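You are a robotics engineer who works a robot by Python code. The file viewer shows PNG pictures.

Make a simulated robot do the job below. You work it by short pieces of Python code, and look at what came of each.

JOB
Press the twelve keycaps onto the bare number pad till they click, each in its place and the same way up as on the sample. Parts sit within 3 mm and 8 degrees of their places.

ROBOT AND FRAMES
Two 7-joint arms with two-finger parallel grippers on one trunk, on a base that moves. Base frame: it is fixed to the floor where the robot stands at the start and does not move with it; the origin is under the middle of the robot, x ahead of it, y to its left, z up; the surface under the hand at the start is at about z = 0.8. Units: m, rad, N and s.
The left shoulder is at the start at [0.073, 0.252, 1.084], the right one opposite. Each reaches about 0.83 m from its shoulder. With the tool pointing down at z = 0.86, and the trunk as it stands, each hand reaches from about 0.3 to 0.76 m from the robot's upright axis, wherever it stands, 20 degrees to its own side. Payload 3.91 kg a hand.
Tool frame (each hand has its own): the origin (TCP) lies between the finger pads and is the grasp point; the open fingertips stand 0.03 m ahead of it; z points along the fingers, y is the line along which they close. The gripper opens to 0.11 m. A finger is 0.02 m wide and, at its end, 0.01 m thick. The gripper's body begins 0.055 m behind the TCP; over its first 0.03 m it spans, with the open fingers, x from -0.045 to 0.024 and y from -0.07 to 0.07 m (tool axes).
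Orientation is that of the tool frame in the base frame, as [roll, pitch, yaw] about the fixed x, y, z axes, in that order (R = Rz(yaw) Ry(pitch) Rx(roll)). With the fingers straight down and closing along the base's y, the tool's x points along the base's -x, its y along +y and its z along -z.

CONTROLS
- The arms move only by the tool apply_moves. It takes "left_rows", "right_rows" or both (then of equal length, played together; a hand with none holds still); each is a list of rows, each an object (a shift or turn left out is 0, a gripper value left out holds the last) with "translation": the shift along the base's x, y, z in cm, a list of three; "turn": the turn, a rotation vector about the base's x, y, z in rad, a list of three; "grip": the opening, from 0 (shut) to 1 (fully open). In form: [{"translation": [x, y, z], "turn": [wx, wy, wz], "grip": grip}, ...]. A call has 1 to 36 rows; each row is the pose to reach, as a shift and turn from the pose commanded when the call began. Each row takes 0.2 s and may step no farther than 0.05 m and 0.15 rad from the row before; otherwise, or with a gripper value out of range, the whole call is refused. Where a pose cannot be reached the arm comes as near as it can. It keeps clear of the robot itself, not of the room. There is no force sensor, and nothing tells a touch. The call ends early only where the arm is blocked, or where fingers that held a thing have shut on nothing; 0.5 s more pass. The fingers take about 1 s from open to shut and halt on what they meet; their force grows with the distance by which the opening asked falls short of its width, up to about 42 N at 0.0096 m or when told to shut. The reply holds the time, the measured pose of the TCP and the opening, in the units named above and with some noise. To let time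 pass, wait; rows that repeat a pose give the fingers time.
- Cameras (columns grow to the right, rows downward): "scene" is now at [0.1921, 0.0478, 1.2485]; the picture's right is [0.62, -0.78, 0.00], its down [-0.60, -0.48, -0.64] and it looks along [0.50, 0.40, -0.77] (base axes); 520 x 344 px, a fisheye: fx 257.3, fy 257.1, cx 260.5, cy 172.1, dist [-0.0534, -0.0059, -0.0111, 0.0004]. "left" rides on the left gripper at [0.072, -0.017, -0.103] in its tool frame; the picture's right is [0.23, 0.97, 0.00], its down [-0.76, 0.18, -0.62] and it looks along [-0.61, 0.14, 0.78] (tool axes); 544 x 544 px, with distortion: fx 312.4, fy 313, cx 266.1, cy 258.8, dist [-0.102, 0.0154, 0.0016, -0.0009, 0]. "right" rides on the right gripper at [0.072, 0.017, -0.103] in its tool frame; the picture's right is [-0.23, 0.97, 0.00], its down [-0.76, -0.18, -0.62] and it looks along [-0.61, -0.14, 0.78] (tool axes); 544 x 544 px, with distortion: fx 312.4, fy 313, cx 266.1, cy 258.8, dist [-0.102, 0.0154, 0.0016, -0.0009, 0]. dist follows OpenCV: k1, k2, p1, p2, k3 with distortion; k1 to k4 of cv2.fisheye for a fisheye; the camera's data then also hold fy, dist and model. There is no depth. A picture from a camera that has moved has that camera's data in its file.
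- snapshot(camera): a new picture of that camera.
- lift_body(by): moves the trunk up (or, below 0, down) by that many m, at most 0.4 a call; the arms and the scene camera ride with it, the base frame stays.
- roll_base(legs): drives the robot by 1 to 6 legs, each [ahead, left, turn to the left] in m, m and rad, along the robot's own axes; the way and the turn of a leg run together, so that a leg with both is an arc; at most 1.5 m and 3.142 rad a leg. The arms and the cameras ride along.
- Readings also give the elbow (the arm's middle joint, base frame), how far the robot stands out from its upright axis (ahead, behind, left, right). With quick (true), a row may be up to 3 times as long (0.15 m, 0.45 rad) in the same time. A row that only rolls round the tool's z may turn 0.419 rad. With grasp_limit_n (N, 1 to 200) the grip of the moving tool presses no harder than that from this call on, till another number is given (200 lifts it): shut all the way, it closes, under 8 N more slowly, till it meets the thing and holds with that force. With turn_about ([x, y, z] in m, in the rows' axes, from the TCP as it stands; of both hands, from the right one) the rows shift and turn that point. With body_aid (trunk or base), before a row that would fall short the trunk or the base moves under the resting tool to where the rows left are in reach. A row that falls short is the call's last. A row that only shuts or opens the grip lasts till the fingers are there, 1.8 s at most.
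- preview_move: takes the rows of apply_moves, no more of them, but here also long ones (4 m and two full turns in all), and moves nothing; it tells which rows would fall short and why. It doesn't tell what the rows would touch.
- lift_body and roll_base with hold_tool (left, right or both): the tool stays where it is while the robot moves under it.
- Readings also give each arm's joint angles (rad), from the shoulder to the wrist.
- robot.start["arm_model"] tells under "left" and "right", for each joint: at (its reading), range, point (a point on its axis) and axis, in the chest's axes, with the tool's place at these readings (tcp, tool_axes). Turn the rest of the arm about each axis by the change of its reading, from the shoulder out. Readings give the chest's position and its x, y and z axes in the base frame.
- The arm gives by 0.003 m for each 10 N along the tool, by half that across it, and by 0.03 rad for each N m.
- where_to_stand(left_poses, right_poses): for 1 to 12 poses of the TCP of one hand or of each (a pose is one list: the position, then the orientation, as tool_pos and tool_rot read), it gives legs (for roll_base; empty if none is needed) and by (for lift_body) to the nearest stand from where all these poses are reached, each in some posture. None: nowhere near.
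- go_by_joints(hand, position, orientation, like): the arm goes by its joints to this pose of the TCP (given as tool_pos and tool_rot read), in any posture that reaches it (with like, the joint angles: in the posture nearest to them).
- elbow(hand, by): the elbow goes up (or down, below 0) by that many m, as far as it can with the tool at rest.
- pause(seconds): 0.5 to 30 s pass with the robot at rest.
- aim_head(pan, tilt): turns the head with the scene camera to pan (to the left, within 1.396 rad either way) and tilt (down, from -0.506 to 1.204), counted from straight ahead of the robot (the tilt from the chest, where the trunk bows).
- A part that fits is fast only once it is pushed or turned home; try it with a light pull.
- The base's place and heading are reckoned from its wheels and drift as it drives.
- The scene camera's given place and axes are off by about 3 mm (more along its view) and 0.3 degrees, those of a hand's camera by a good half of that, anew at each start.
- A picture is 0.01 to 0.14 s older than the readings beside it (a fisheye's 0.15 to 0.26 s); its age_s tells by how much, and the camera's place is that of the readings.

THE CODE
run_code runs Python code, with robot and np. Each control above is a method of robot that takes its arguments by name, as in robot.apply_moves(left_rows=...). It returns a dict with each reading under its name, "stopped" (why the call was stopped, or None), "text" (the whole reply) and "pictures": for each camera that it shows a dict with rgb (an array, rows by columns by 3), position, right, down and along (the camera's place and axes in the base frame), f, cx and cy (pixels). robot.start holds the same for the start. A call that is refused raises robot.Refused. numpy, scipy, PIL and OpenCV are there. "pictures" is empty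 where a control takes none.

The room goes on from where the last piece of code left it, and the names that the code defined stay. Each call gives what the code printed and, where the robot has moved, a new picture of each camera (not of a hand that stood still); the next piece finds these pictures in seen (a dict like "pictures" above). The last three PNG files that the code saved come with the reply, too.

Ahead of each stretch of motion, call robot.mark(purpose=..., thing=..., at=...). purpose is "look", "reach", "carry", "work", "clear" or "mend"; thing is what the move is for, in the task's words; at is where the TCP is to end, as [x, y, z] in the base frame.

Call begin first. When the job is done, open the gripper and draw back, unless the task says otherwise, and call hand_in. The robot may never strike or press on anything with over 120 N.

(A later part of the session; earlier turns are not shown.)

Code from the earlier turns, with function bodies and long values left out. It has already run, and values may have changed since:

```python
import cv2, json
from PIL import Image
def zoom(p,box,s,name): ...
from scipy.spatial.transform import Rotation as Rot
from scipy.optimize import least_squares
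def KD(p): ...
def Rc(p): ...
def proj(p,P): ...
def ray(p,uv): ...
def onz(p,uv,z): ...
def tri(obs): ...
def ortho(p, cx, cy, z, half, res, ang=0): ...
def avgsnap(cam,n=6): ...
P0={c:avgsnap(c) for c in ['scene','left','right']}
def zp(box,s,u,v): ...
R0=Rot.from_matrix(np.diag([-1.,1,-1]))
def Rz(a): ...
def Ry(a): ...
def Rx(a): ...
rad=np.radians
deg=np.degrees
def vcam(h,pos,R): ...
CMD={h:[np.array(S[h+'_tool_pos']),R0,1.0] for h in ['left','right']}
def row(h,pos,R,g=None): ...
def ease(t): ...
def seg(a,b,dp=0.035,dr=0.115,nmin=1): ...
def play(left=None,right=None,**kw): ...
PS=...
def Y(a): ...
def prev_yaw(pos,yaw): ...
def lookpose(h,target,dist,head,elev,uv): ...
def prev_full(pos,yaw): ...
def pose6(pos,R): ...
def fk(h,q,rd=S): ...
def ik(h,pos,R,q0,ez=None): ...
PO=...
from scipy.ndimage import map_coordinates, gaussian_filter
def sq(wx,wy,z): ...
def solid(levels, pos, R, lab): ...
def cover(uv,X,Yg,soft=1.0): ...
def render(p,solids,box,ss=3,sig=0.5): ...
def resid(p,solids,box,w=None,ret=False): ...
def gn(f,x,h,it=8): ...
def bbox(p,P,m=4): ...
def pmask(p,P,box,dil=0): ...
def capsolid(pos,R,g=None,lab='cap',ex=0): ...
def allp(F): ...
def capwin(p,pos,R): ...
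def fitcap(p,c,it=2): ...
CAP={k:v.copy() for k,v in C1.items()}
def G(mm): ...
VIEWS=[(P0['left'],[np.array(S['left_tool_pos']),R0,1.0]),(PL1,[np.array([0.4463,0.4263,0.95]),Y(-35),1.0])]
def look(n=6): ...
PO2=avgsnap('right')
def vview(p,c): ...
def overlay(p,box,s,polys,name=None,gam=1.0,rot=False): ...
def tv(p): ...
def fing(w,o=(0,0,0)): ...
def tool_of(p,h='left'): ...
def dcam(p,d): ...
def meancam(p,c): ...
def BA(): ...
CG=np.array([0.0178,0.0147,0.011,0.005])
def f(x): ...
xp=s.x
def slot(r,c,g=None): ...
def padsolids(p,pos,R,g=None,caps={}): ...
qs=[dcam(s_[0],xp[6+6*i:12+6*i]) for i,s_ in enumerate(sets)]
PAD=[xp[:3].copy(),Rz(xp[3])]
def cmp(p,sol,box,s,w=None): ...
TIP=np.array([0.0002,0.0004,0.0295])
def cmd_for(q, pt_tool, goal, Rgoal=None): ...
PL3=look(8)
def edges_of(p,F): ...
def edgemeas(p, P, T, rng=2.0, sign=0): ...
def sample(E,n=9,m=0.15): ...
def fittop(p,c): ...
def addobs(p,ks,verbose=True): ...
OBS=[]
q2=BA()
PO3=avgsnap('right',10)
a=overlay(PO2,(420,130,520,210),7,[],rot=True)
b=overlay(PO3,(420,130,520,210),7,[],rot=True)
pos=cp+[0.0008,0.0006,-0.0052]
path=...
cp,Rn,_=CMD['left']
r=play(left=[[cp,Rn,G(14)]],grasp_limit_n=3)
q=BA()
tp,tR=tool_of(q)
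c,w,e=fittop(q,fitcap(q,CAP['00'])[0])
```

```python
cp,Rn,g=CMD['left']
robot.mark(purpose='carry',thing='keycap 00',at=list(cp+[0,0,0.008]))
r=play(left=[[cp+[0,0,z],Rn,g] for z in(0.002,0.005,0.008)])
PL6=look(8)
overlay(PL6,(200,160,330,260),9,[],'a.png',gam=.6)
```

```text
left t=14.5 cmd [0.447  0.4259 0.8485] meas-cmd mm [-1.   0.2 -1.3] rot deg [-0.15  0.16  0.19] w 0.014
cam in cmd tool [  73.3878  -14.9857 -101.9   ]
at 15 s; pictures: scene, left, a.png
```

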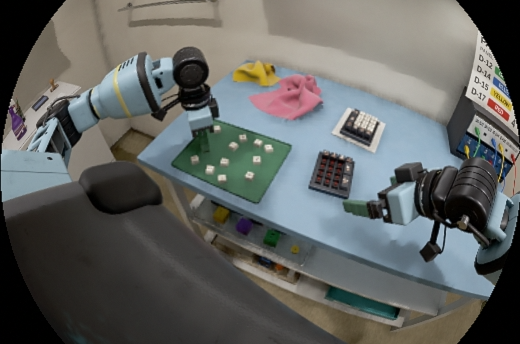

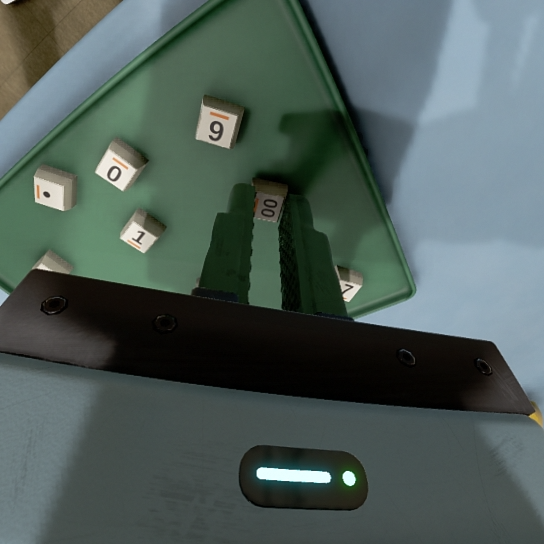

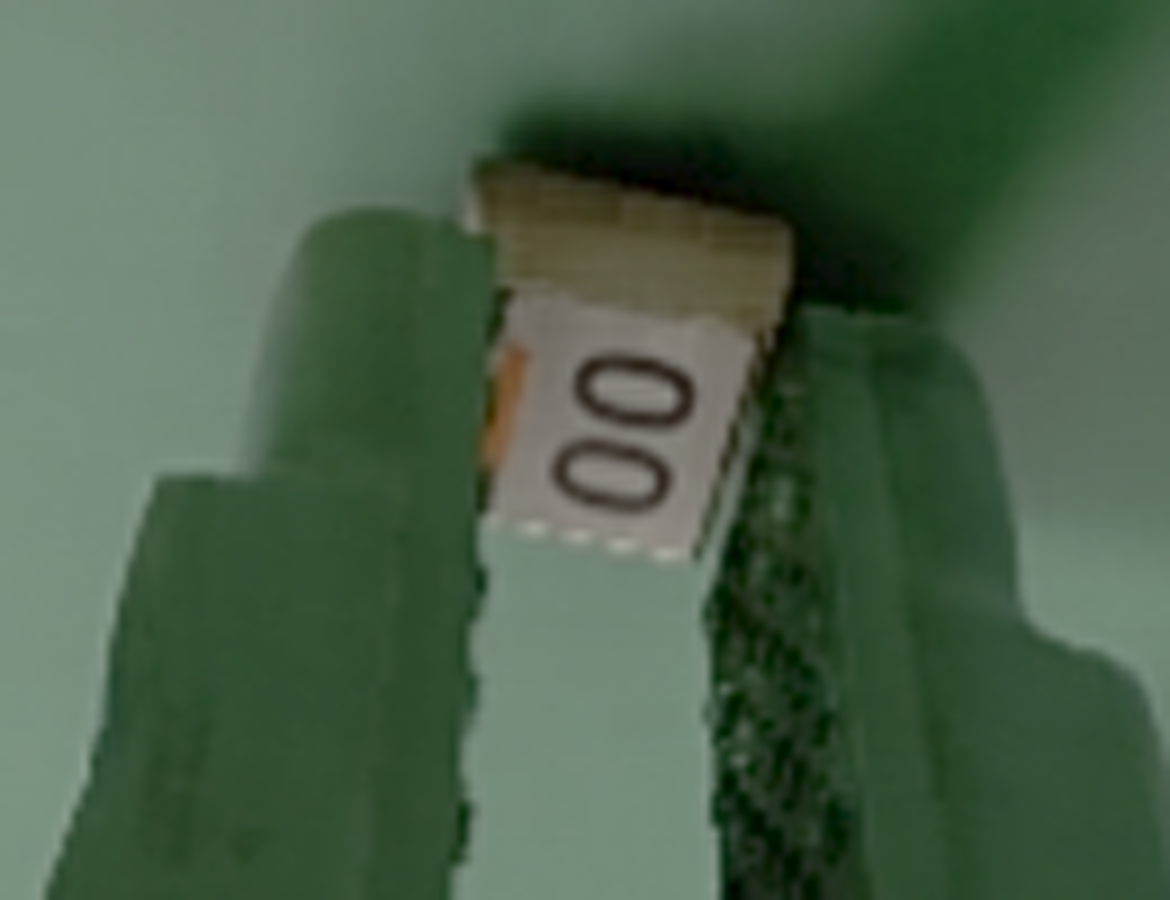

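```python
CG=np.array([0.0178,0.0147,0.012,0.006])
addobs(meancam(*VIEWS[-1]),['6','0','.','1']); q=BA(); tp,tR=tool_of(q); print('tip',tp+tR.apply(TIP))
cp,Rn,g=CMD['left']
pos=np.array([0.4468,0.4259,0.8365])
robot.mark(purpose='mend',thing='keycap 00',at=list(pos))
path=[[cp,Rn,G(24)]]+seg([cp,Rn,G(24)],[pos,Rn,G(24)],nmin=3)+[[pos,Rn,G(23)],[pos,Rn,G(14)]]
r=play(left=path,grasp_limit_n=4)
PL7=look(8)
addobs(meancam(*VIEWS[-1]),['6','0','.','1'])
q=BA(); tp,tR=tool_of(q); c,w,e=fittop(q,fitcap(q,CAP['00'])[0]); print('tip',tp+tR.apply(TIP),c,w,e)
overlay(q,(200,160,330,260),9,[P for P,l in capsolid(c[:3],Rz(rad(c[3])))],'a.png',gam=.6)
```

```text
6:d0.22 a-0.5 w14.77 e0.41 | 0:d0.29 a-0.2 w15.06 e0.25 | .:d0.20 a0.4 w14.94 e0.15 | 1:d0.07 a-0.4 w14.67 e0.25
z 0.815435126153197 rms 0.4897833301228878 last d [-0.2 -0.4 -0.  -0.9  0.2  1.1]
tip [0.4467 0.4272 0.8183]
left t=17.4 cmd [0.4468 0.4259 0.8365] meas-cmd mm [-0.2  0.2 -0.8] rot deg [-0.15  0.16  0.19] w 0.0175
cam in cmd tool [  72.2822  -16.4202 -103.    ]
6:d0.28 a-0.7 w14.88 e0.40 | 0:d0.24 a-0.2 w15.01 e0.21 | .:d0.20 a0.3 w14.95 e0.18 | 1:d0.01 a-1.0 w14.63 e0.21
z 0.8154320156401365 rms 0.4751379492038759 last d [ 0.4 -0.1  0.1 -0.1  0.8  0.1]
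tip [0.4471 0.4264 0.8071] [ 0.4477  0.426   0.8154 59.0388] 14.419593528646867 0.18065057767123807
at 17 s; pictures: scene, left, a.png
```

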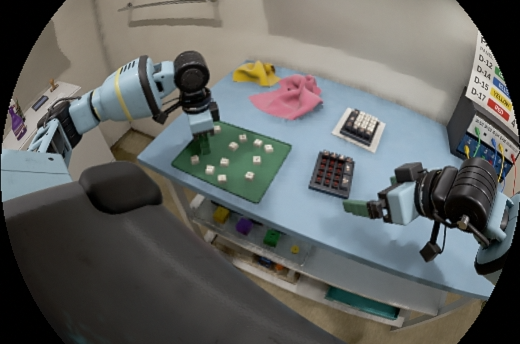

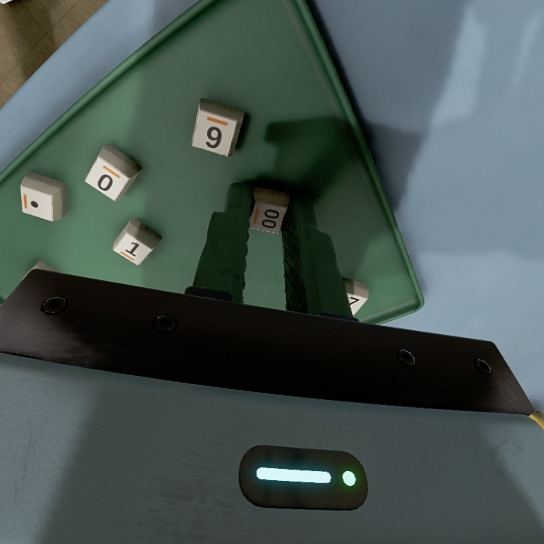

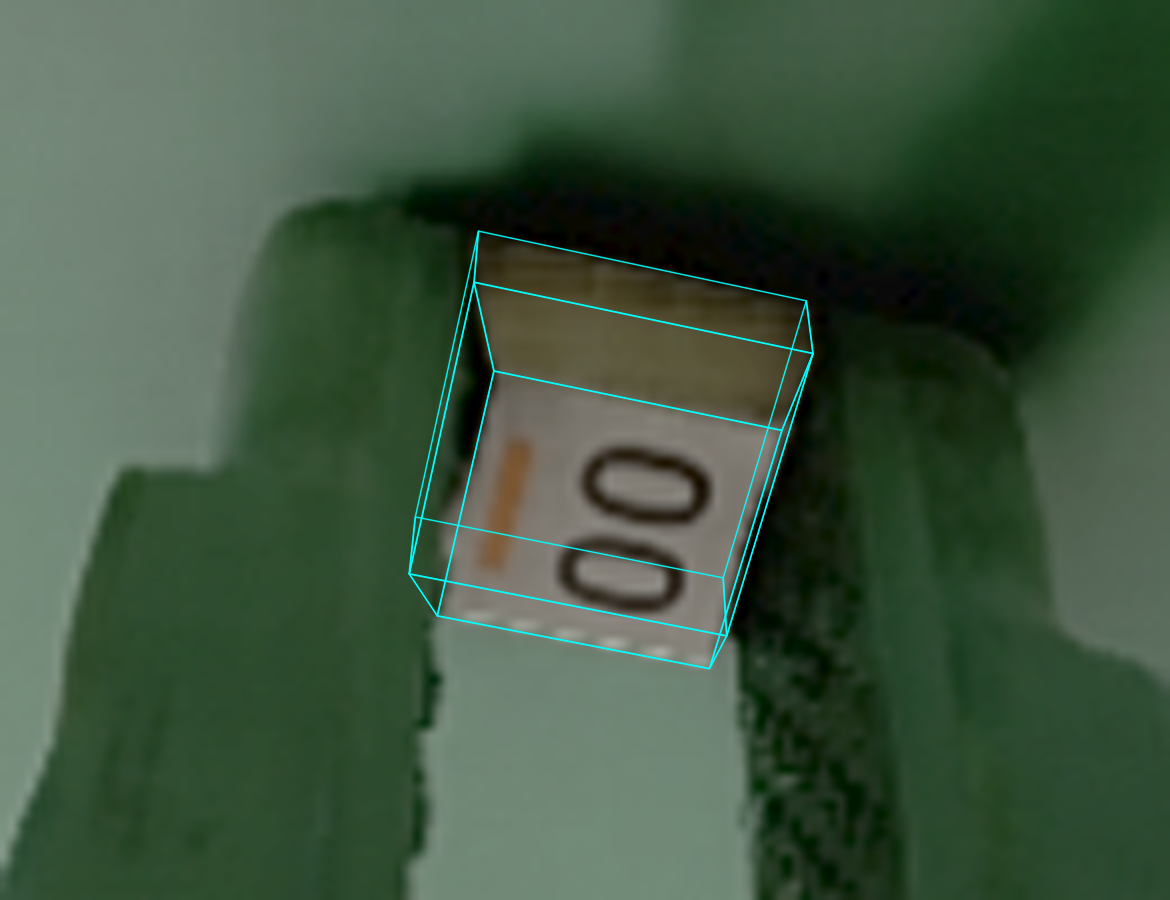

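```python
tp,tR=tool_of(q); INH=tR.inv().apply(c[:3]-tp); print('cap top in tool',INH*1e3)
def yaw_of(R): return deg((R*R0.inv()).as_rotvec()[2])
def smooth(t): t=np.clip(t,0,1); return t*t*(3-2*t)
def arc(a,b,zt,dyaw,up=0.012,down=0.006,gwin=(0.05,0.6),dp=0.036,dr=0.14):
    # rise, cross at about zt, sink; the turn and the grip change run along the way
    p0,Ra,g0=a; p1,Rb,g1=b; p0=np.array(p0);p1=np.array(p1)
    A=p0+[0,0,up]; B=p1+[0,0,down]
    zc=max((zt-0.125*(A[2]+B[2]))/0.75,A[2],B[2])
    C1_=np.r_[A[:2],zc];C2_=np.r_[B[:2],zc]
    t=np.linspace(0,1,200)[:,None]
    P=(1-t)**3*A+3*t*(1-t)**2*C1_+3*t*t*(1-t)*C2_+t**3*B; s=smooth(t[:,0])
    u=np.linspace(0,1,20)[:,None]
    P=np.vstack([p0+(A-p0)*u,P,B+(p1-B)*u]); s=np.r_[np.zeros(20),s,np.ones(20)]
    dl=np.linalg.norm(np.diff(P,axis=0),axis=1); L=np.r_[0,np.cumsum(dl)]
    v=np.minimum(dp,0.007+0.55*np.minimum(L,L[-1]-L))[1:]
    T=np.r_[0,np.cumsum(np.maximum(dl/v,np.abs(np.diff(s))*abs(rad(dyaw))/dr)+1e-9)]
    n=int(np.ceil(T[-1])); rest=(Rb*(Rz(rad(dyaw))*Ra).inv()).as_rotvec(); out=[]
    for i in range(1,n+1):
        ti=T[-1]*i/n; si=np.interp(ti,T,s)
        out.append([np.array([np.interp(ti,T,P[:,k]) for k in range(3)]),Rot.from_rotvec(rest*si)*Rz(rad(dyaw)*si)*Ra,g0 if si<gwin[0] else g1])
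    return out
def slotw(r_,c,h=0): return PAD[0]+PAD[1].apply(slot(r_,c)+[0,0,h])
SLOT={k:(i//3,i%3) for i,k in enumerate(['7','8','9','4','5','6','1','2','3','0','00','.'])}
cp,Rn,g=CMD['left']
Rp=Y(17.9-90); pos=slotw(3,1,0.012+0.014)-Rp.apply(INH)
robot.mark(purpose='carry',thing='keycap 00',at=list(pos))
r=play(left=[[cp+[0,0,z],Rn,g] for z in(0.004,0.012,0.02)])
if r['left_gripper_width']>0.017:
    path=arc(CMD['left'],[pos,Rp,g],0.895,yaw_of(Rp)-yaw_of(Rn),up=0)
    t=robot.preview_move(left_rows=[row('left',*w) for w in path])['text']; print(len(path),t)
    if t.startswith('every'):
        r=play(left=path); print(r['left_joint angles'])
        PL8=look(10); PO8=avgsnap('right',10)
        overlay(PL8,(180,110,460,330),4,[],'a.png',gam=.7)
        overlay(PO8,(180,110,380,260),6,[],'b.png',gam=.7,rot=True)
```

```text
cap top in tool [-0.4417  0.3653 21.1295]
left t=18.4 cmd [0.4468 0.4259 0.8565] meas-cmd mm [ 0.   0.3 -1. ] rot deg [-0.15  0.16  0.08] w 0.0172
12 every row is in reach
left t=21.2 cmd [0.5341 0.1366 0.8746] meas-cmd mm [-0.5 -0.2 -1.4] rot deg [-0.23  0.32  0.39] w 0.0172
[1.819, 0.51, -1.234, 1.66, 1.337, -1.778, -0.168]
cam in cmd tool [  72.3013  -16.2094 -101.9286]
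at 21 s; pictures: scene, left, a.png, b.png
```

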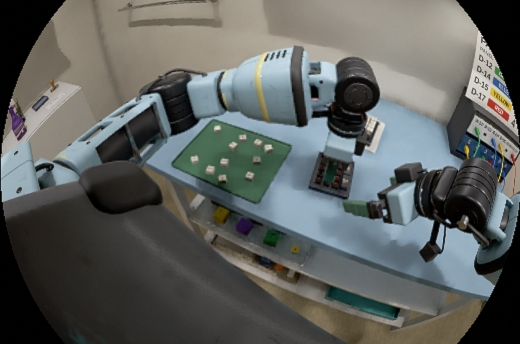

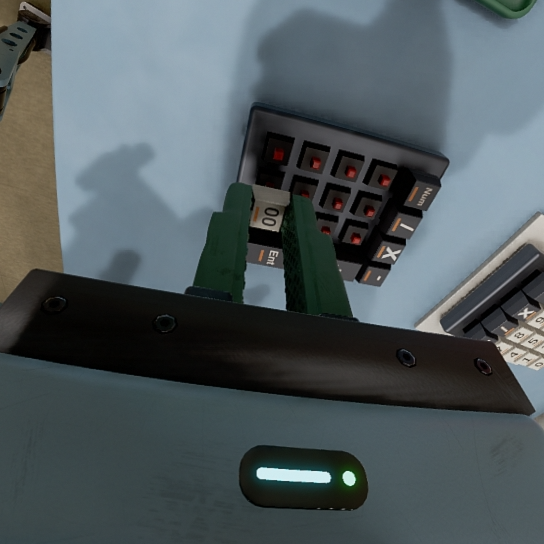

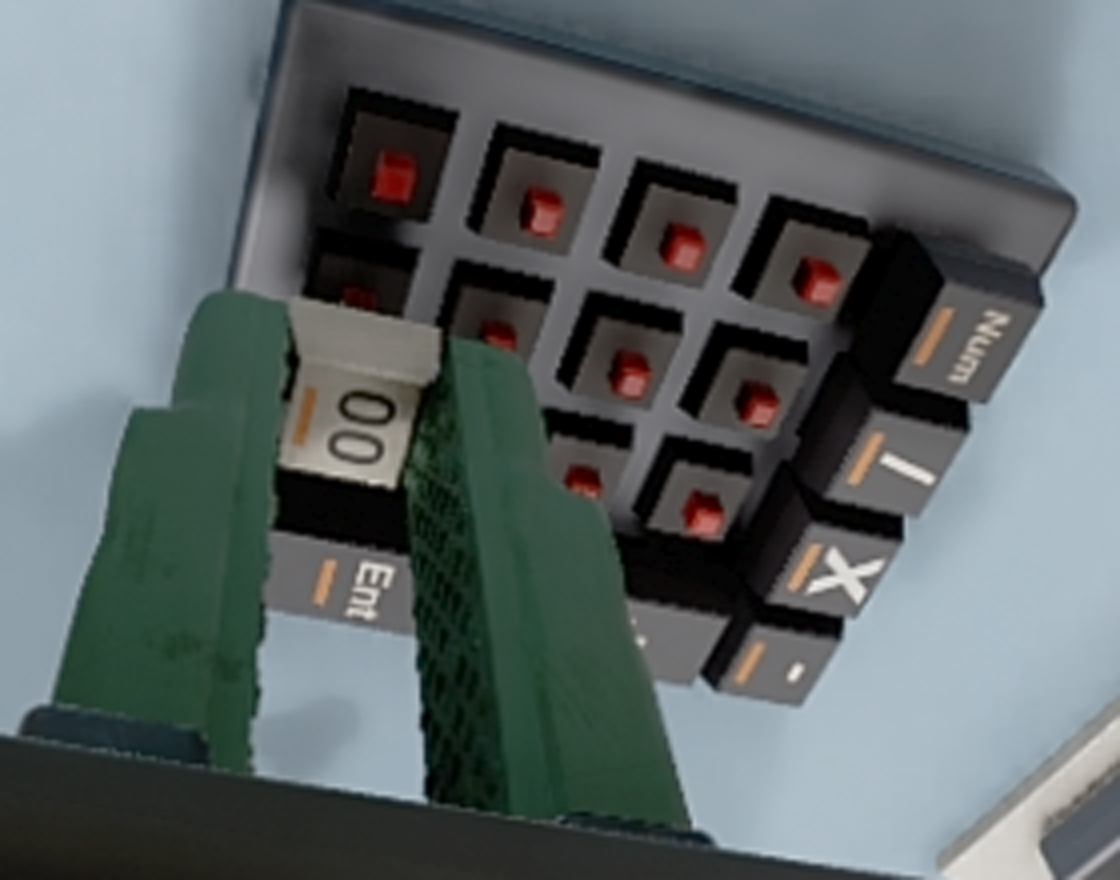

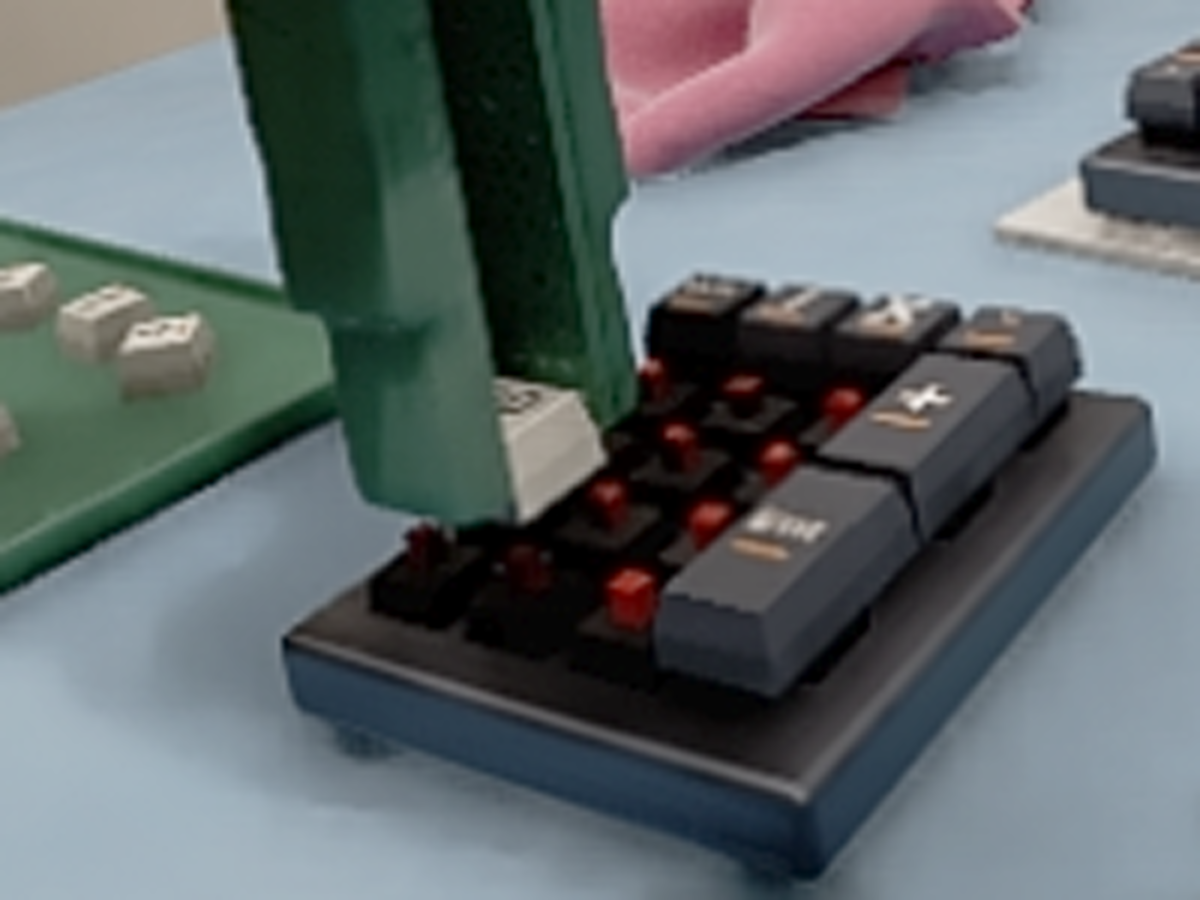

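```python
PG=dict(pitch=0.01905,ktop=0.006,kb=0.018,kt=0.0148,kh=0.0115,ks=0.006,s0=0.0,sh=0.006,sw=0.005,stw=0.003,sc=0.0012,hh=0.006,hw=0.014,ph=0.011,x0=-0.056,x1=0.056,y0=-0.054,y1=0.035)
I3=Rot.identity()
def padmodel(g=None):
    g=g or PG; A=[]
    def key(o,ex): return solid([(g['kb']+ex,g['kb'],-g['kh']),(g['kb']+ex,g['kb'],-g['ks']),(g['kt']+ex,g['kt'],0)],o+[0,0,g['ktop']],I3,'k')
    for r_ in range(-1,4):
        for c in range(4):
            o=slot(r_,c,g)
            if c<3 or r_<0: A.append(solid([(g['hw'],g['hw'],-g['sh']-g['hh']),(g['hw'],g['hw'],-g['sh'])],o,I3,'h'))
            if r_<0: A.append(key(o,0))
            elif c<3: A.append(solid([(g['sw'],g['sw'],-g['sh']),(g['sw'],g['sw'],g['s0']-g['sc']),(g['stw'],g['stw'],g['s0'])],o,I3,'s'))
    for r_ in(.5,2.5): A.append(key(slot(r_,3,g),g['pitch']))
    z=-g['sh']-g['hh']; wx=g['x1']-g['x0'];wy=g['y1']-g['y0']
    A.append(solid([(wx,wy,z-g['ph']),(wx,wy,z)],np.array([(g['x0']+g['x1'])/2,(g['y0']+g['y1'])/2,0]),I3,'p'))
    return A
def xf(sol,pos,R):
    M=R.as_matrix(); return [[(P@M.T+pos,l) for P,l in F] for F in sol]
def planes(F):
    N=[];D=[]
    for P,l in F:
        n=np.cross(P[1]-P[0],P[2]-P[1]);n/=np.linalg.norm(n);N.append(n);D.append(n@P[0])
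    N.append(-N[-1]);D.append(N[-1]@F[0][0][0]); return np.array(N),np.array(D)
def hidden(c,P,sols,eps=3e-5):
    h=np.zeros(len(P),bool); V=c-P
    for F in sols:
        N,D=planes(F); a=V@N.T; b=(D-eps)-P@N.T
        with np.errstate(divide='ignore',invalid='ignore'): t=b/a
        hi=np.where(a>0,t,1).min(1); lo=np.where(a<0,t,0).max(1); h|=np.maximum(lo,0)<hi
    return h
def fingers(tp,tR,w,m=0.0012):
    R=tR*R0.inv(); o=tp+tR.apply(TIP); out=[]
    for s_ in(1,-1):
        out.append(solid([(.0205+2*m,.0105+2*m,-m),(.0225+2*m,.0135+2*m,.03)],o+R.apply([0,s_*(w/2+.006),0]),R,'f'))
        out.append(solid([(.023+2*m,.018+2*m,.024),(.028+2*m,.018+2*m,.085)],o+R.apply([0,s_*(w/2+.009),0]),R,'f'))
    out.append(solid([(.05,.16,.083),(.05,.16,.11)],o,R,'f'))
    return out
def pick(p,sols,occ=(),step=2.0,skip=lambda l:False,sep=2.3):
    # visible, well separated edge samples as (vertex a, vertex b, t) into allp of all solids
    V=np.vstack([allp(F) for F in sols]); U=proj(p,V); ia=[];ib=[];tt=[];eid=[];ok=[];k=0;ne=0
    for F in sols:
        E={}
        for P,l in F:
            n=np.cross(P[1]-P[0],P[2]-P[1]); n/=np.linalg.norm(n)
            if n@(p['position']-P[0])>0:
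                for i in range(4):
                    a,b=k+(i-1)%4,k+i; E.setdefault(tuple(sorted([tuple(V[a].round(6)),tuple(V[b].round(6))])),[]).append((a,b,n,l))
            k+=4
        for e in E.values():
            if len(e)==2 and e[0][2]@e[1][2]>0.9: continue
            a,b,n,l=e[0]; L=np.linalg.norm(U[a]-U[b]); m=max(2,int(L/0.7)); t=(np.arange(m)+.5)/m
            ia+=[a]*m;ib+=[b]*m;tt+=list(t);eid+=[ne]*m;ne+=1
            ok+=list((np.arange(m)%max(1,int(step/0.7))==0)&(not skip(l)))
    ia,ib,tt,eid,ok=map(np.array,(ia,ib,tt,eid,ok)); P=V[ia]+(V[ib]-V[ia])*tt[:,None]; u=proj(p,P)
    vis=~hidden(p['position'],P,list(sols)+list(occ))&(u>4).all(1)&(u[:,0]<p['rgb'].shape[1]-5)&(u[:,1]<p['rgb'].shape[0]-5)
    ia,ib,tt,eid,ok,u=[a[vis] for a in(ia,ib,tt,eid,ok,u)]
    from scipy.spatial import cKDTree
    if len(u):
        for i,j in cKDTree(u).query_pairs(sep):
            if eid[i]!=eid[j]: ok[i]=ok[j]=False
    return ia[ok],ib[ok],tt[ok]
def pts(V,sel):
    ia,ib,tt=sel; T=V[ib]-V[ia]; return V[ia]+T*tt[:,None],T/np.linalg.norm(T,axis=1)[:,None]
def verts(sols): return np.vstack([allp(F) for F in sols])
def clean(p): return {k:v for k,v in p.items() if k!='_f'}
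def locate(p,sols,occf=lambda q:[],d0=None,sp=0.003,sr=0.004,rngs=(4,2.5,1.5,1.25),skip=lambda l:False):
    p=clean(p); edgemeas(p,np.array([PAD[0]]),np.array([[1.,0,0]])); d=np.zeros(6) if d0 is None else d0; V=verts(sols)
    for rng in rngs:
        q=dcam(p,d); sel=pick(q,sols,occf(q),skip=skip); P,T=pts(V,sel); n,m,s_=edgemeas(q,P,T,rng); w=np.clip((s_-6)/25,0,1)
        s=least_squares(lambda d:np.r_[((proj(dcam(p,d),P)-m)*n).sum(1)*w,d[:3]/sp*.4,d[3:]/sr*.4],d,loss='cauchy' if rng<2 else 'soft_l1',f_scale=.4,x_scale=1e-3); d=s.x
    e=np.abs(s.fun[:-6][w>.9]); return dcam(p,d),d,(len(e),round(np.median(e),2)),(P,m,w)
def show(q,PM,box,s,name=None,rot=False,gam=.7):
    c=overlay(q,box,s,[],gam=gam)
    for P,m,w in PM:
        for a,ww in zip(proj(q,P),w):
            cv2.circle(c,tuple((((a-box[:2]+.5)*s-.5)*16).round().astype(int).tolist()),20,(0,255,255) if ww>.3 else (255,255,0),-1,cv2.LINE_AA,4)
    if rot: c=c[::-1,::-1].copy()
    if name: Image.fromarray(c).save(name)
    return c
SOL=xf(padmodel(),*PAD)
fo_=lambda w:(lambda q:fingers(*tool_of(q),w)+[capsolid(tool_of(q)[0]+tool_of(q)[1].apply(INH),tool_of(q)[1]*R0.inv(),CG+[.003,.003,.001,0])])
qL,dL,e,pm=locate(meancam(*VIEWS[-1]),SOL,fo_(.0172)); print(dL*1e3,e)
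qO,dO,e,pm2=locate(qs[0],SOL); print(dO*1e3,e)
qS,dS,e,pm3=locate(qs[2],SOL); print(dS*1e3,e)
rf=lambda q:fingers(*tool_of(q,'right'),.11,.003)
qR,dR,e,pm4=locate(qs[1],SOL,rf); print(dR*1e3,e)
names=['kb','kt','kh','ks','s0','sh','sw','hh','hw','ph','x0','x1','y0','y1']
cams=[qL,qO,qS,qR]; occs=[fo_(.0172),lambda q:[],lambda q:[],rf]
for it in range(2):
    dat=[]
    for q_,o_ in zip(cams,occs):
        sel=pick(q_,SOL,o_(q_)); P,T=pts(verts(SOL),sel); n,m,s_=edgemeas(q_,P,T,1.75); dat.append((sel,n,m,np.clip((s_-6)/25,0,1)))
    V0=verts(SOL); dV=[(verts(xf(padmodel({**PG,k:PG[k]+1e-4}),*PAD))-V0)/1e-4 for k in names]
    def f(x):
        V=V0+np.tensordot(x[:len(names)],dV,1); r=[x[:len(names)]/.001*.3]
        for i,(sel,n,m,w) in enumerate(dat):
            d=x[len(names)+6*i:][:6]; r+=[((proj(dcam(cams[i],d),pts(V,sel)[0])-m)*n).sum(1)*w,d/.003*.4]
        return np.concatenate(r)
    s=least_squares(f,np.zeros(len(names)+24),loss='cauchy',f_scale=.4,x_scale=1e-3)
    for k,v in zip(names,s.x): PG[k]+=v
    cams=[dcam(c_,s.x[len(names)+6*i:][:6]) for i,c_ in enumerate(cams)]; SOL=xf(padmodel(),*PAD)
print({k:round(float(v)*1e3,2) for k,v in PG.items()})
qL,dL,e,pm=locate(meancam(*VIEWS[-1]),SOL,fo_(.0172),dL); print(dL*1e3,e)
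qO,dO,e,pm2=locate(qs[0],SOL,d0=dO); print(dO*1e3,e)
show(qL,[pm],(220,95,460,300),5,'a.png'); show(qO,[pm2],(180,105,345,220),7,'b.png',True)
```

```text
[ 3.4772 -2.1558  1.8444  3.8699 21.7453 -5.8092] (783, np.float64(0.22))
[ -5.6105   9.6831  -9.6799  -4.0239 -40.8345 -22.5947] (390, np.float64(0.28))
[ -6.6382   1.6719   1.0119 -10.3952 -27.15    -9.0036] (475, np.float64(0.15))
[-24.4396   0.7307 -17.4768   5.7298 -75.7995  -5.2568] (370, np.float64(0.21))
{'pitch': 19.05, 'ktop': 6.0, 'kb': 17.58, 'kt': 14.52, 'kh': 11.11, 'ks': 5.25, 's0': 0.86, 'sh': 5.28, 'sw': 3.61, 'stw': 3.0, 'sc': 1.2, 'hh': 6.92, 'hw': 12.87, 'ph': 11.12, 'x0': -55.11, 'x1': 56.22, 'y0': -55.05, 'y1': 34.34}
[ 1.2492 -2.1257 -1.6874 -3.0876  2.7777 -1.124 ] (863, np.float64(0.18))
[ -2.5948   2.0189  -0.6824  -6.265  -11.3204  -6.7568] (405, np.float64(0.13))
at 21 s; pictures: a.png, b.png
```

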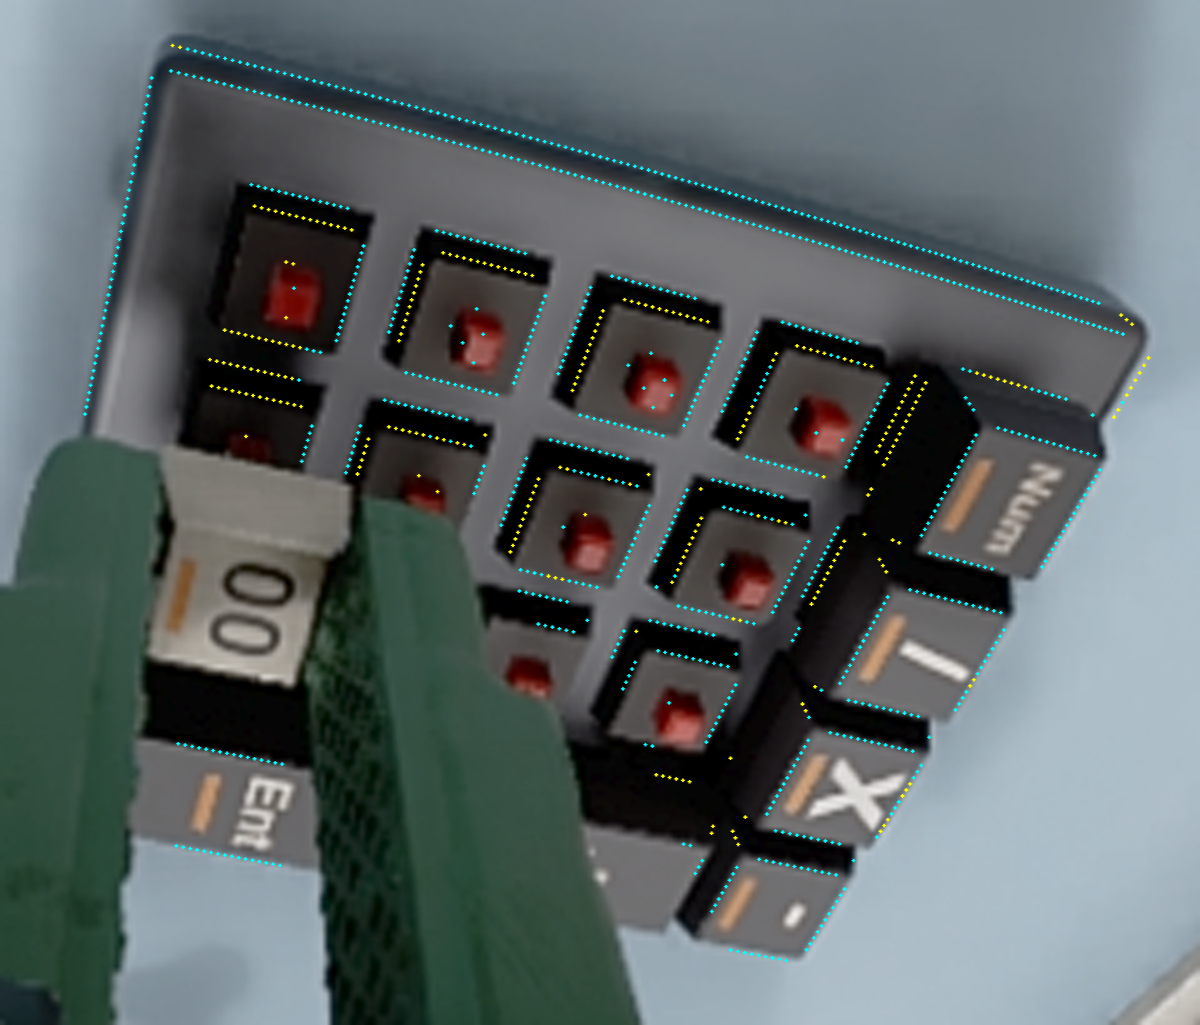

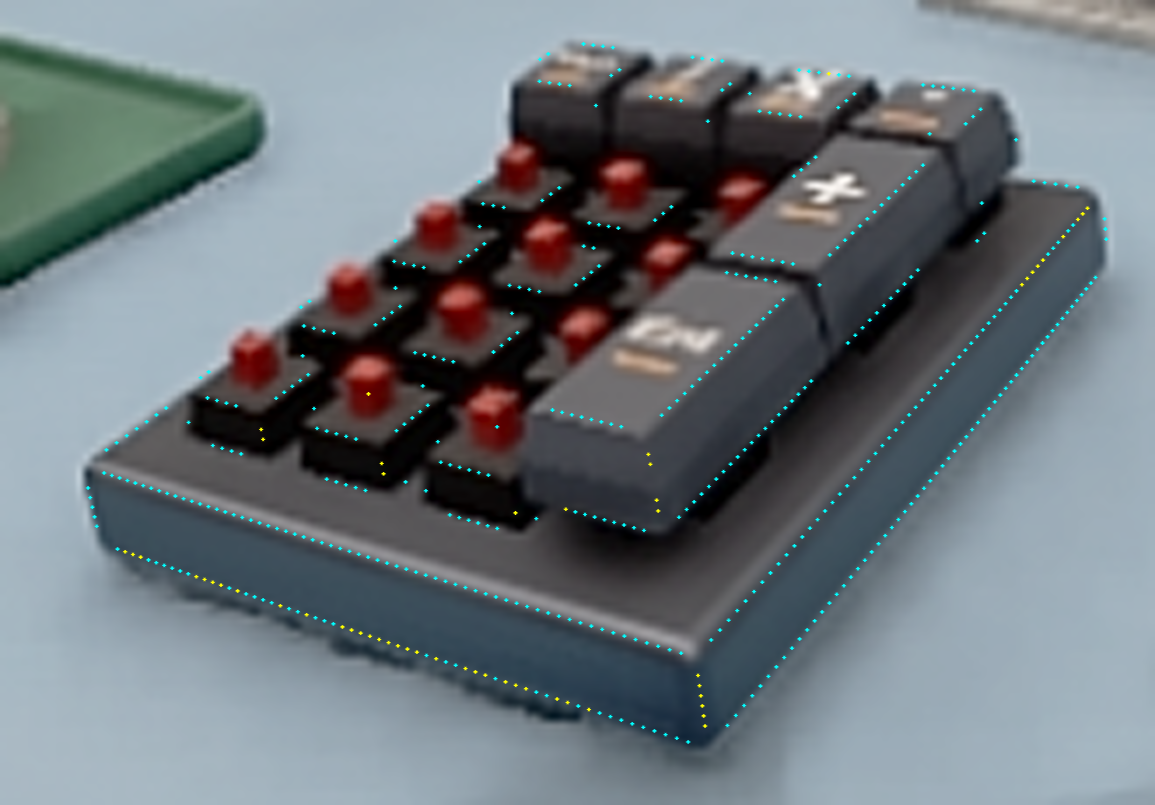

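```python
def stemcent(q,sols,occ,free):
    # red blob centroids of the stems that are wholly seen
    out=[]; I=q['rgb'].astype(float); red=np.clip(I[...,0]-1.25*(I[...,1]+I[...,2])/2-4,0,None)
    oth=[F for F in sols if F[0][1][0]!='s']+list(occ)
    for rc in free:
        c=slotw(*rc,(PG['s0']-PG['sh'])/2-0.0002)
        Pp=np.vstack([PAD[1].apply(sq(.0055,.0055,z))+slotw(*rc) for z in(-PG['sh']+.0003,PG['s0'])])
        if hidden(q['position'],Pp,oth).any(): continue
        u=proj(q,Pp)
        if u.min()<6 or u.max()>536: continue
        box=bbox(q,Pp,4); R_=red[box[1]:box[3],box[0]:box[2]]*pmask(q,Pp,box,3)
        if R_.max()<12: continue
        w=np.clip(R_/(0.45*R_.max()),0,1); w[w<.15]=0; yy,xx=np.mgrid[box[1]:box[3],box[0]:box[2]]
        out.append((c,[(w*xx).sum()/w.sum(),(w*yy).sum()/w.sum()]))
    return np.array([o[0] for o in out]).reshape(-1,3),np.array([o[1] for o in out]).reshape(-1,2)
FREE=list(SLOT.values())
PG['sw']=0.0045;PG['stw']=0.0026
names=['kb','kt','kh','ks','sh','hh','hw','ph','x0','x1','y0','y1']
base=[clean(meancam(*VIEWS[-1])),clean(PO),clean(PS),clean(P0['right'])]
D=np.array([dL,xp[6:12],xp[18:24],xp[12:18]])
for it in range(5):
    dat=[]
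    for b_,d_,o_ in zip(base,D,occs):
        q_=dcam(b_,d_); sel=pick(q_,SOL,o_(q_),skip=lambda l:l[0]=='s'); P,T=pts(verts(SOL),sel); n,m,s_=edgemeas(q_,P,T,2 if it<2 else 1.5)
        w=np.clip((s_-4)/15,0,1)*np.where(sel[0]>=len(verts(SOL))-20,0.2,1)
        dat.append((sel,n,m,w,stemcent(q_,SOL,o_(q_),FREE)))
    V0=verts(SOL); dV=[(verts(xf(padmodel({**PG,k:PG[k]+1e-4}),*PAD))-V0)/1e-4 for k in names]; N=len(names)
    def f(x):
        V=V0+np.tensordot(x[:N],dV,1); r=[x[:N]/.002*.3]
        for i,(sel,n,m,w,(sc,su)) in enumerate(dat):
            d=x[N+1+6*i:][:6]; q_=dcam(base[i],d)
            r+=[((proj(q_,pts(V,sel)[0])-m)*n).sum(1)*w,np.tile(np.r_[d[:3]/.002,d[3:]/.003]*.1,60),np.tile((proj(q_,sc+[0,0,x[N]])-su).ravel(),6)]
        return np.concatenate(r)
    s=least_squares(f,np.r_[np.zeros(N+1),D.ravel()],loss='soft_l1',f_scale=.3,x_scale=1e-3)
    for k,v in zip(names,s.x): PG[k]+=v
    PG['s0']+=2*s.x[N]+s.x[names.index('sh')]
    D=s.x[N+1:].reshape(-1,6); SOL=xf(padmodel(),*PAD)
print({k:round(float(v)*1e3,2) for k,v in PG.items()}); print((D*1e3).round(1))
cams=[dcam(b_,d_) for b_,d_ in zip(base,D)]
for q_,o_,dd in zip(cams,occs,dat):
    sc,su=stemcent(q_,SOL,o_(q_),FREE); print((proj(q_,sc)-su).round(2).T)
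    sel,n,m,w,_=dd; print(np.median(np.abs(((proj(q_,pts(verts(SOL),sel)[0])-m)*n).sum(1)[w>.9])))
qL,qO=cams[:2]
show(qL,[(pts(verts(SOL),dat[0][0])[0],0,dat[0][3])],(220,95,460,300),5,'a.png'); show(qO,[(pts(verts(SOL),dat[1][0])[0],0,dat[1][3])],(180,105,345,220),7,'b.png',True)
```

```text
{'pitch': 19.05, 'ktop': 6.0, 'kb': 17.19, 'kt': 14.55, 'kh': 11.32, 'ks': 4.57, 's0': 2.17, 'sh': 5.02, 'sw': 4.5, 'stw': 2.6, 'sc': 1.2, 'hh': 8.91, 'hw': 12.16, 'ph': 11.28, 'x0': -54.04, 'x1': 56.37, 'y0': -53.94, 'y1': 34.21}
[[-0.1 -1.9 -1.4 -3.1 -1.4 -0.7]
 [-0.1 -0.8  0.3 -1.3  1.9 -0.7]
 [-1.5 -0.7 -0.8  3.4  1.5 -4.2]
 [ 0.4  0.4  0.9  1.2 -0.5 -0.5]]
[[-0.65 -0.74  0.21 -0.43 -0.54 -0.77 -0.25]
 [ 0.15 -0.31 -0.18 -0.14  0.06  0.03 -0.18]]
0.20263424354704285
[[ 0.54 -0.18  0.32 -0.11  0.16 -0.06  0.05 -0.02]
 [ 0.31 -0.06  0.89  0.08  0.84 -0.2   1.08  0.05]]
0.16625782140998463
[[ 0.14 -0.14 -0.09]
 [ 0.17 -0.29 -0.33]]
0.19488858066945275
[[ 0.09  0.26 -0.08  0.24 -0.01 -0.12  0.03  0.05 -0.2 ]
 [-0.17  0.23  0.31  0.   -0.01 -0.08 -0.04  0.02 -0.3 ]]
0.09559473924742623
at 21 s; pictures: a.png, b.png
```

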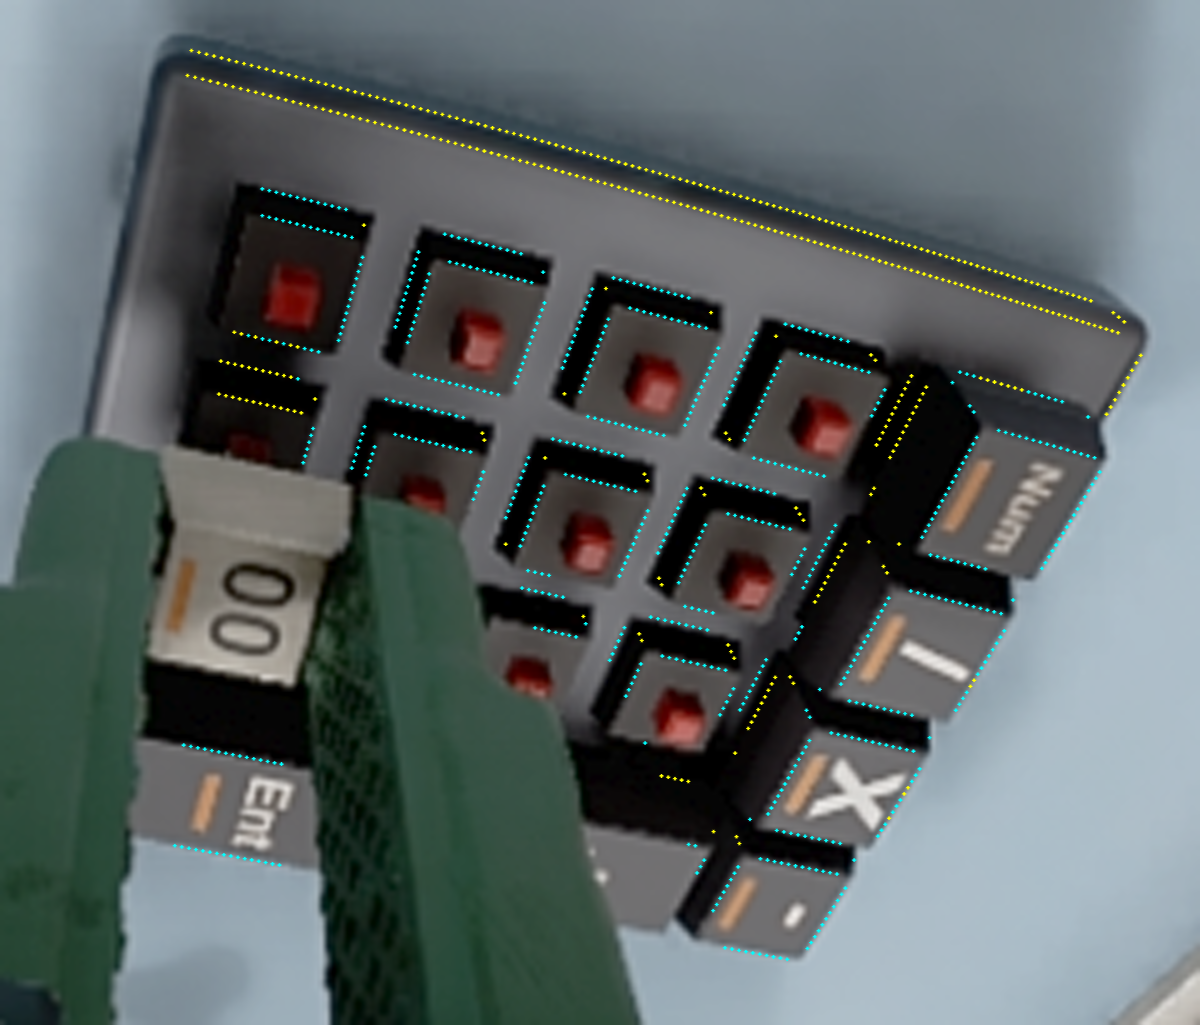

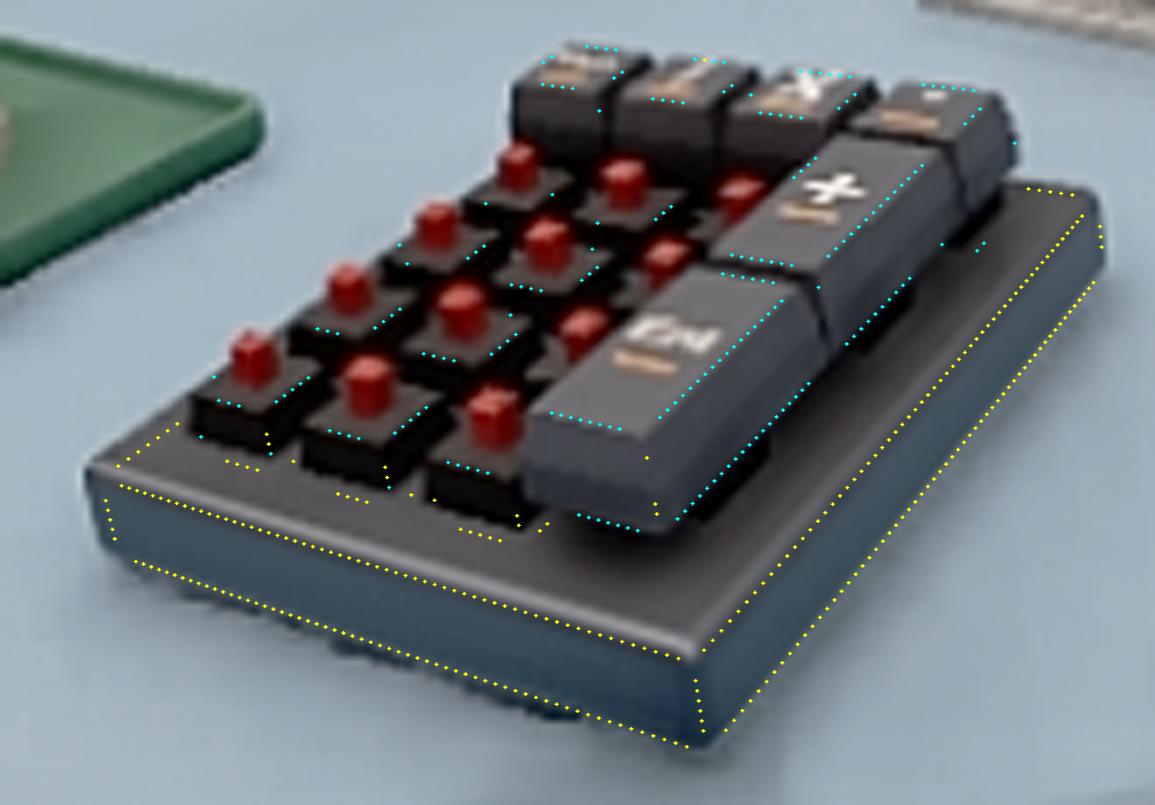

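```python
PG.update(kb=.0177,kh=.0114,ks=.0057,hh=.006,hb=.0138,hw=.012,x0=-.056,y0=-.055,y1=.035,s0=.0015)
def padmodel(g=None):
    g=g or PG; A=[]
    def key(o,ex): return solid([(g['kb']+ex,g['kb'],-g['kh']),(g['kb']+ex,g['kb'],-g['ks']),(g['kt']+ex,g['kt'],0)],o+[0,0,g['ktop']],I3,'k')
    for r_ in range(-1,4):
        for c in range(4):
            o=slot(r_,c,g)
            if c<3 or r_<0: A.append(solid([(g['hb'],g['hb'],-g['sh']-g['hh']),(g['hw'],g['hw'],-g['sh'])],o,I3,'h'))
            if r_<0: A.append(key(o,0))
            elif c<3: A.append(solid([(g['sw'],g['sw'],-g['sh']),(g['sw'],g['sw'],g['s0']-g['sc']),(g['stw'],g['stw'],g['s0'])],o,I3,'s'))
    for r_ in(.5,2.5): A.append(key(slot(r_,3,g),g['pitch']))
    z=-g['sh']-g['hh']; wx=g['x1']-g['x0'];wy=g['y1']-g['y0']
    A.append(solid([(wx,wy,z-g['ph']),(wx,wy,z)],np.array([(g['x0']+g['x1'])/2,(g['y0']+g['y1'])/2,0]),I3,'p'))
    return A
SOL=xf(padmodel(),*PAD)
names=['kb','kt','kh','ks','sh','hh','hw','hb','ph','x0','x1','y0','y1']
for it in range(5):
    dat=[]
    for b_,d_,o_ in zip(base,D,occs):
        q_=dcam(b_,d_); sel=pick(q_,SOL,o_(q_),skip=lambda l:l[0]=='s'); P,T=pts(verts(SOL),sel); n,m,s_=edgemeas(q_,P,T,2 if it<2 else 1.5)
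        w=np.clip((s_-4)/15,0,1)*np.where(sel[0]>=len(verts(SOL))-20,0.2,1)
        dat.append((sel,n,m,w,stemcent(q_,SOL,o_(q_),FREE)))
    V0=verts(SOL); dV=[(verts(xf(padmodel({**PG,k:PG[k]+1e-4}),*PAD))-V0)/1e-4 for k in names]; N=len(names)
    s=least_squares(f,np.r_[np.zeros(N+1),D.ravel()],loss='soft_l1',f_scale=.3,x_scale=1e-3)
    for k,v in zip(names,s.x): PG[k]+=v
    PG['s0']+=2*s.x[N]+s.x[names.index('sh')]
    D=s.x[N+1:].reshape(-1,6); SOL=xf(padmodel(),*PAD)
print({k:round(float(v)*1e3,2) for k,v in PG.items()}); print((D*1e3).round(1))
cams=[dcam(b_,d_) for b_,d_ in zip(base,D)]
for q_,o_,dd in zip(cams,occs,dat):
    sc,su=stemcent(q_,SOL,o_(q_),FREE); print((proj(q_,sc)-su).round(2).T)
    sel,n,m,w,_=dd; print(np.median(np.abs(((proj(q_,pts(verts(SOL),sel)[0])-m)*n).sum(1)[w>.9])))
qL,qO=cams[:2]
def fitbody(views,pos,R,occ,sp=(.003,.003,.003),sr=(.05,.05,.1),rngs=(2.5,1.5,1.25),g=None):
    F0=capsolid([0,0,0],I3,g); V=allp(F0); x=np.zeros(6); views=[clean(v) for v in views]
    for rng in rngs:
        Rx_=Rot.from_rotvec(x[3:])*R; sol=xf([F0],pos+x[:3],Rx_); dat=[]
        for v in views:
            sel=pick(v,sol,occ,step=1.4,sep=1.8)
            if len(sel[0])==0: dat.append(None); continue
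            P,T=pts(verts(sol),sel); n,m,s_=edgemeas(v,P,T,rng); dat.append((pts(V,sel)[0],n,m,np.clip((s_-6)/20,0,1)))
        def f(x):
            M=(Rot.from_rotvec(x[3:])*R).as_matrix()
            return np.concatenate([((proj(v,d[0]@M.T+pos+x[:3])-d[2])*d[1]).sum(1)*d[3] for v,d in zip(views,dat) if d]+[np.tile(np.r_[x[:3]/sp,x[3:]/sr]*.1,40)])
        s=least_squares(f,x,loss='soft_l1',f_scale=.3,x_scale=[1e-3]*3+[.05]*3); x=s.x
    Rx_=Rot.from_rotvec(x[3:])*R; e=s.fun[:-240]
    return pos+x[:3],Rx_,round(float(np.median(np.abs(e[e!=0]))),2),[[(Rx_.apply(d[0])+pos+x[:3],0,d[3])] if d else [] for d in dat]
def rel(pos,R,rc): return (PAD[1].inv().apply(pos-slotw(*rc,PG['ktop']))*1e3).round(2),deg((PAD[1].inv()*R).as_rotvec()).round(1)
def withrgb(q,p): q=clean(q); q['rgb']=p['rgb']; return q
CG=np.array([0.0178,0.0146,0.0115,0.0057])
tp,tR=tool_of(qL); occ=fingers(tp,tR,.0172,m=.0003)
p0=tp+tR.apply(INH); Rc0=tR*R0.inv()*Rz(rad(90)); print('predicted',rel(p0,Rc0,(3,1)))
qO8=withrgb(qO,PO8)
for vs_ in([qL],[qL,qO8]):
    cpz,cR,e,pm=fitbody(vs_,p0,Rc0,occ); print(rel(cpz,cR,(3,1)),e,'in tool',tR.inv().apply(cpz-tp)*1e3)
show(qL,[(pts(verts(SOL),dat[0][0])[0],0,dat[0][3])]+pm[0],(220,110,400,280),6,'a.png'); show(qO8,[(pts(verts(SOL),dat[1][0])[0],0,dat[1][3])]+pm[1],(240,130,345,220),10,'b.png',True)
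```

```text
{'pitch': 19.05, 'ktop': 6.0, 'kb': 17.23, 'kt': 14.56, 'kh': 11.07, 'ks': 4.57, 's0': 2.15, 'sh': 5.15, 'sw': 4.5, 'stw': 2.6, 'sc': 1.2, 'hh': 5.71, 'hw': 12.07, 'ph': 11.91, 'x0': -55.84, 'x1': 54.74, 'y0': -55.35, 'y1': 34.94, 'hb': 14.58}
[[-0.1 -1.7 -1.1 -3.2 -1.  -1.6]
 [ 0.4 -0.1 -0.1 -1.4  1.6 -0.3]
 [-1.2 -0.5 -0.4  1.6  3.5 -3.2]
 [ 0.2  0.4  1.4  0.9 -0.3 -0.6]]
[[-0.76 -0.79  0.21 -0.5  -0.55 -0.78 -0.19]
 [ 0.16 -0.34 -0.25 -0.08  0.06  0.13 -0.04]]
0.10232387771224614
[[ 0.55 -0.26  0.32 -0.16  0.2  -0.06  0.15  0.03]
 [ 0.46 -0.08  0.86  0.04  0.79 -0.27  1.   -0.05]]
0.13870337890983658
[[ 0.02 -0.21 -0.11]
 [ 0.35 -0.15 -0.24]]
0.13938683786200146
[[ 0.08  0.2  -0.09  0.19 -0.03 -0.12 -0.02  0.03 -0.19]
 [-0.21  0.23  0.28  0.03  0.   -0.08  0.02  0.06 -0.27]]
0.08397453092389366
predicted (array([-0.54, -2.15, 18.54]), array([-0.4,  0.3,  0.1]))
(array([-0.71, -2.02, 17.2 ]), array([ 2.1, -0. ,  0.1])) 0.08 in tool [-0.2978  0.202  22.4763]
(array([-0.77, -1.58, 18.01]), array([ 1.9, -0.7,  0.6])) 0.11 in tool [ 0.1331  0.1348 21.656 ]
at 21 s; pictures: a.png, b.png
```

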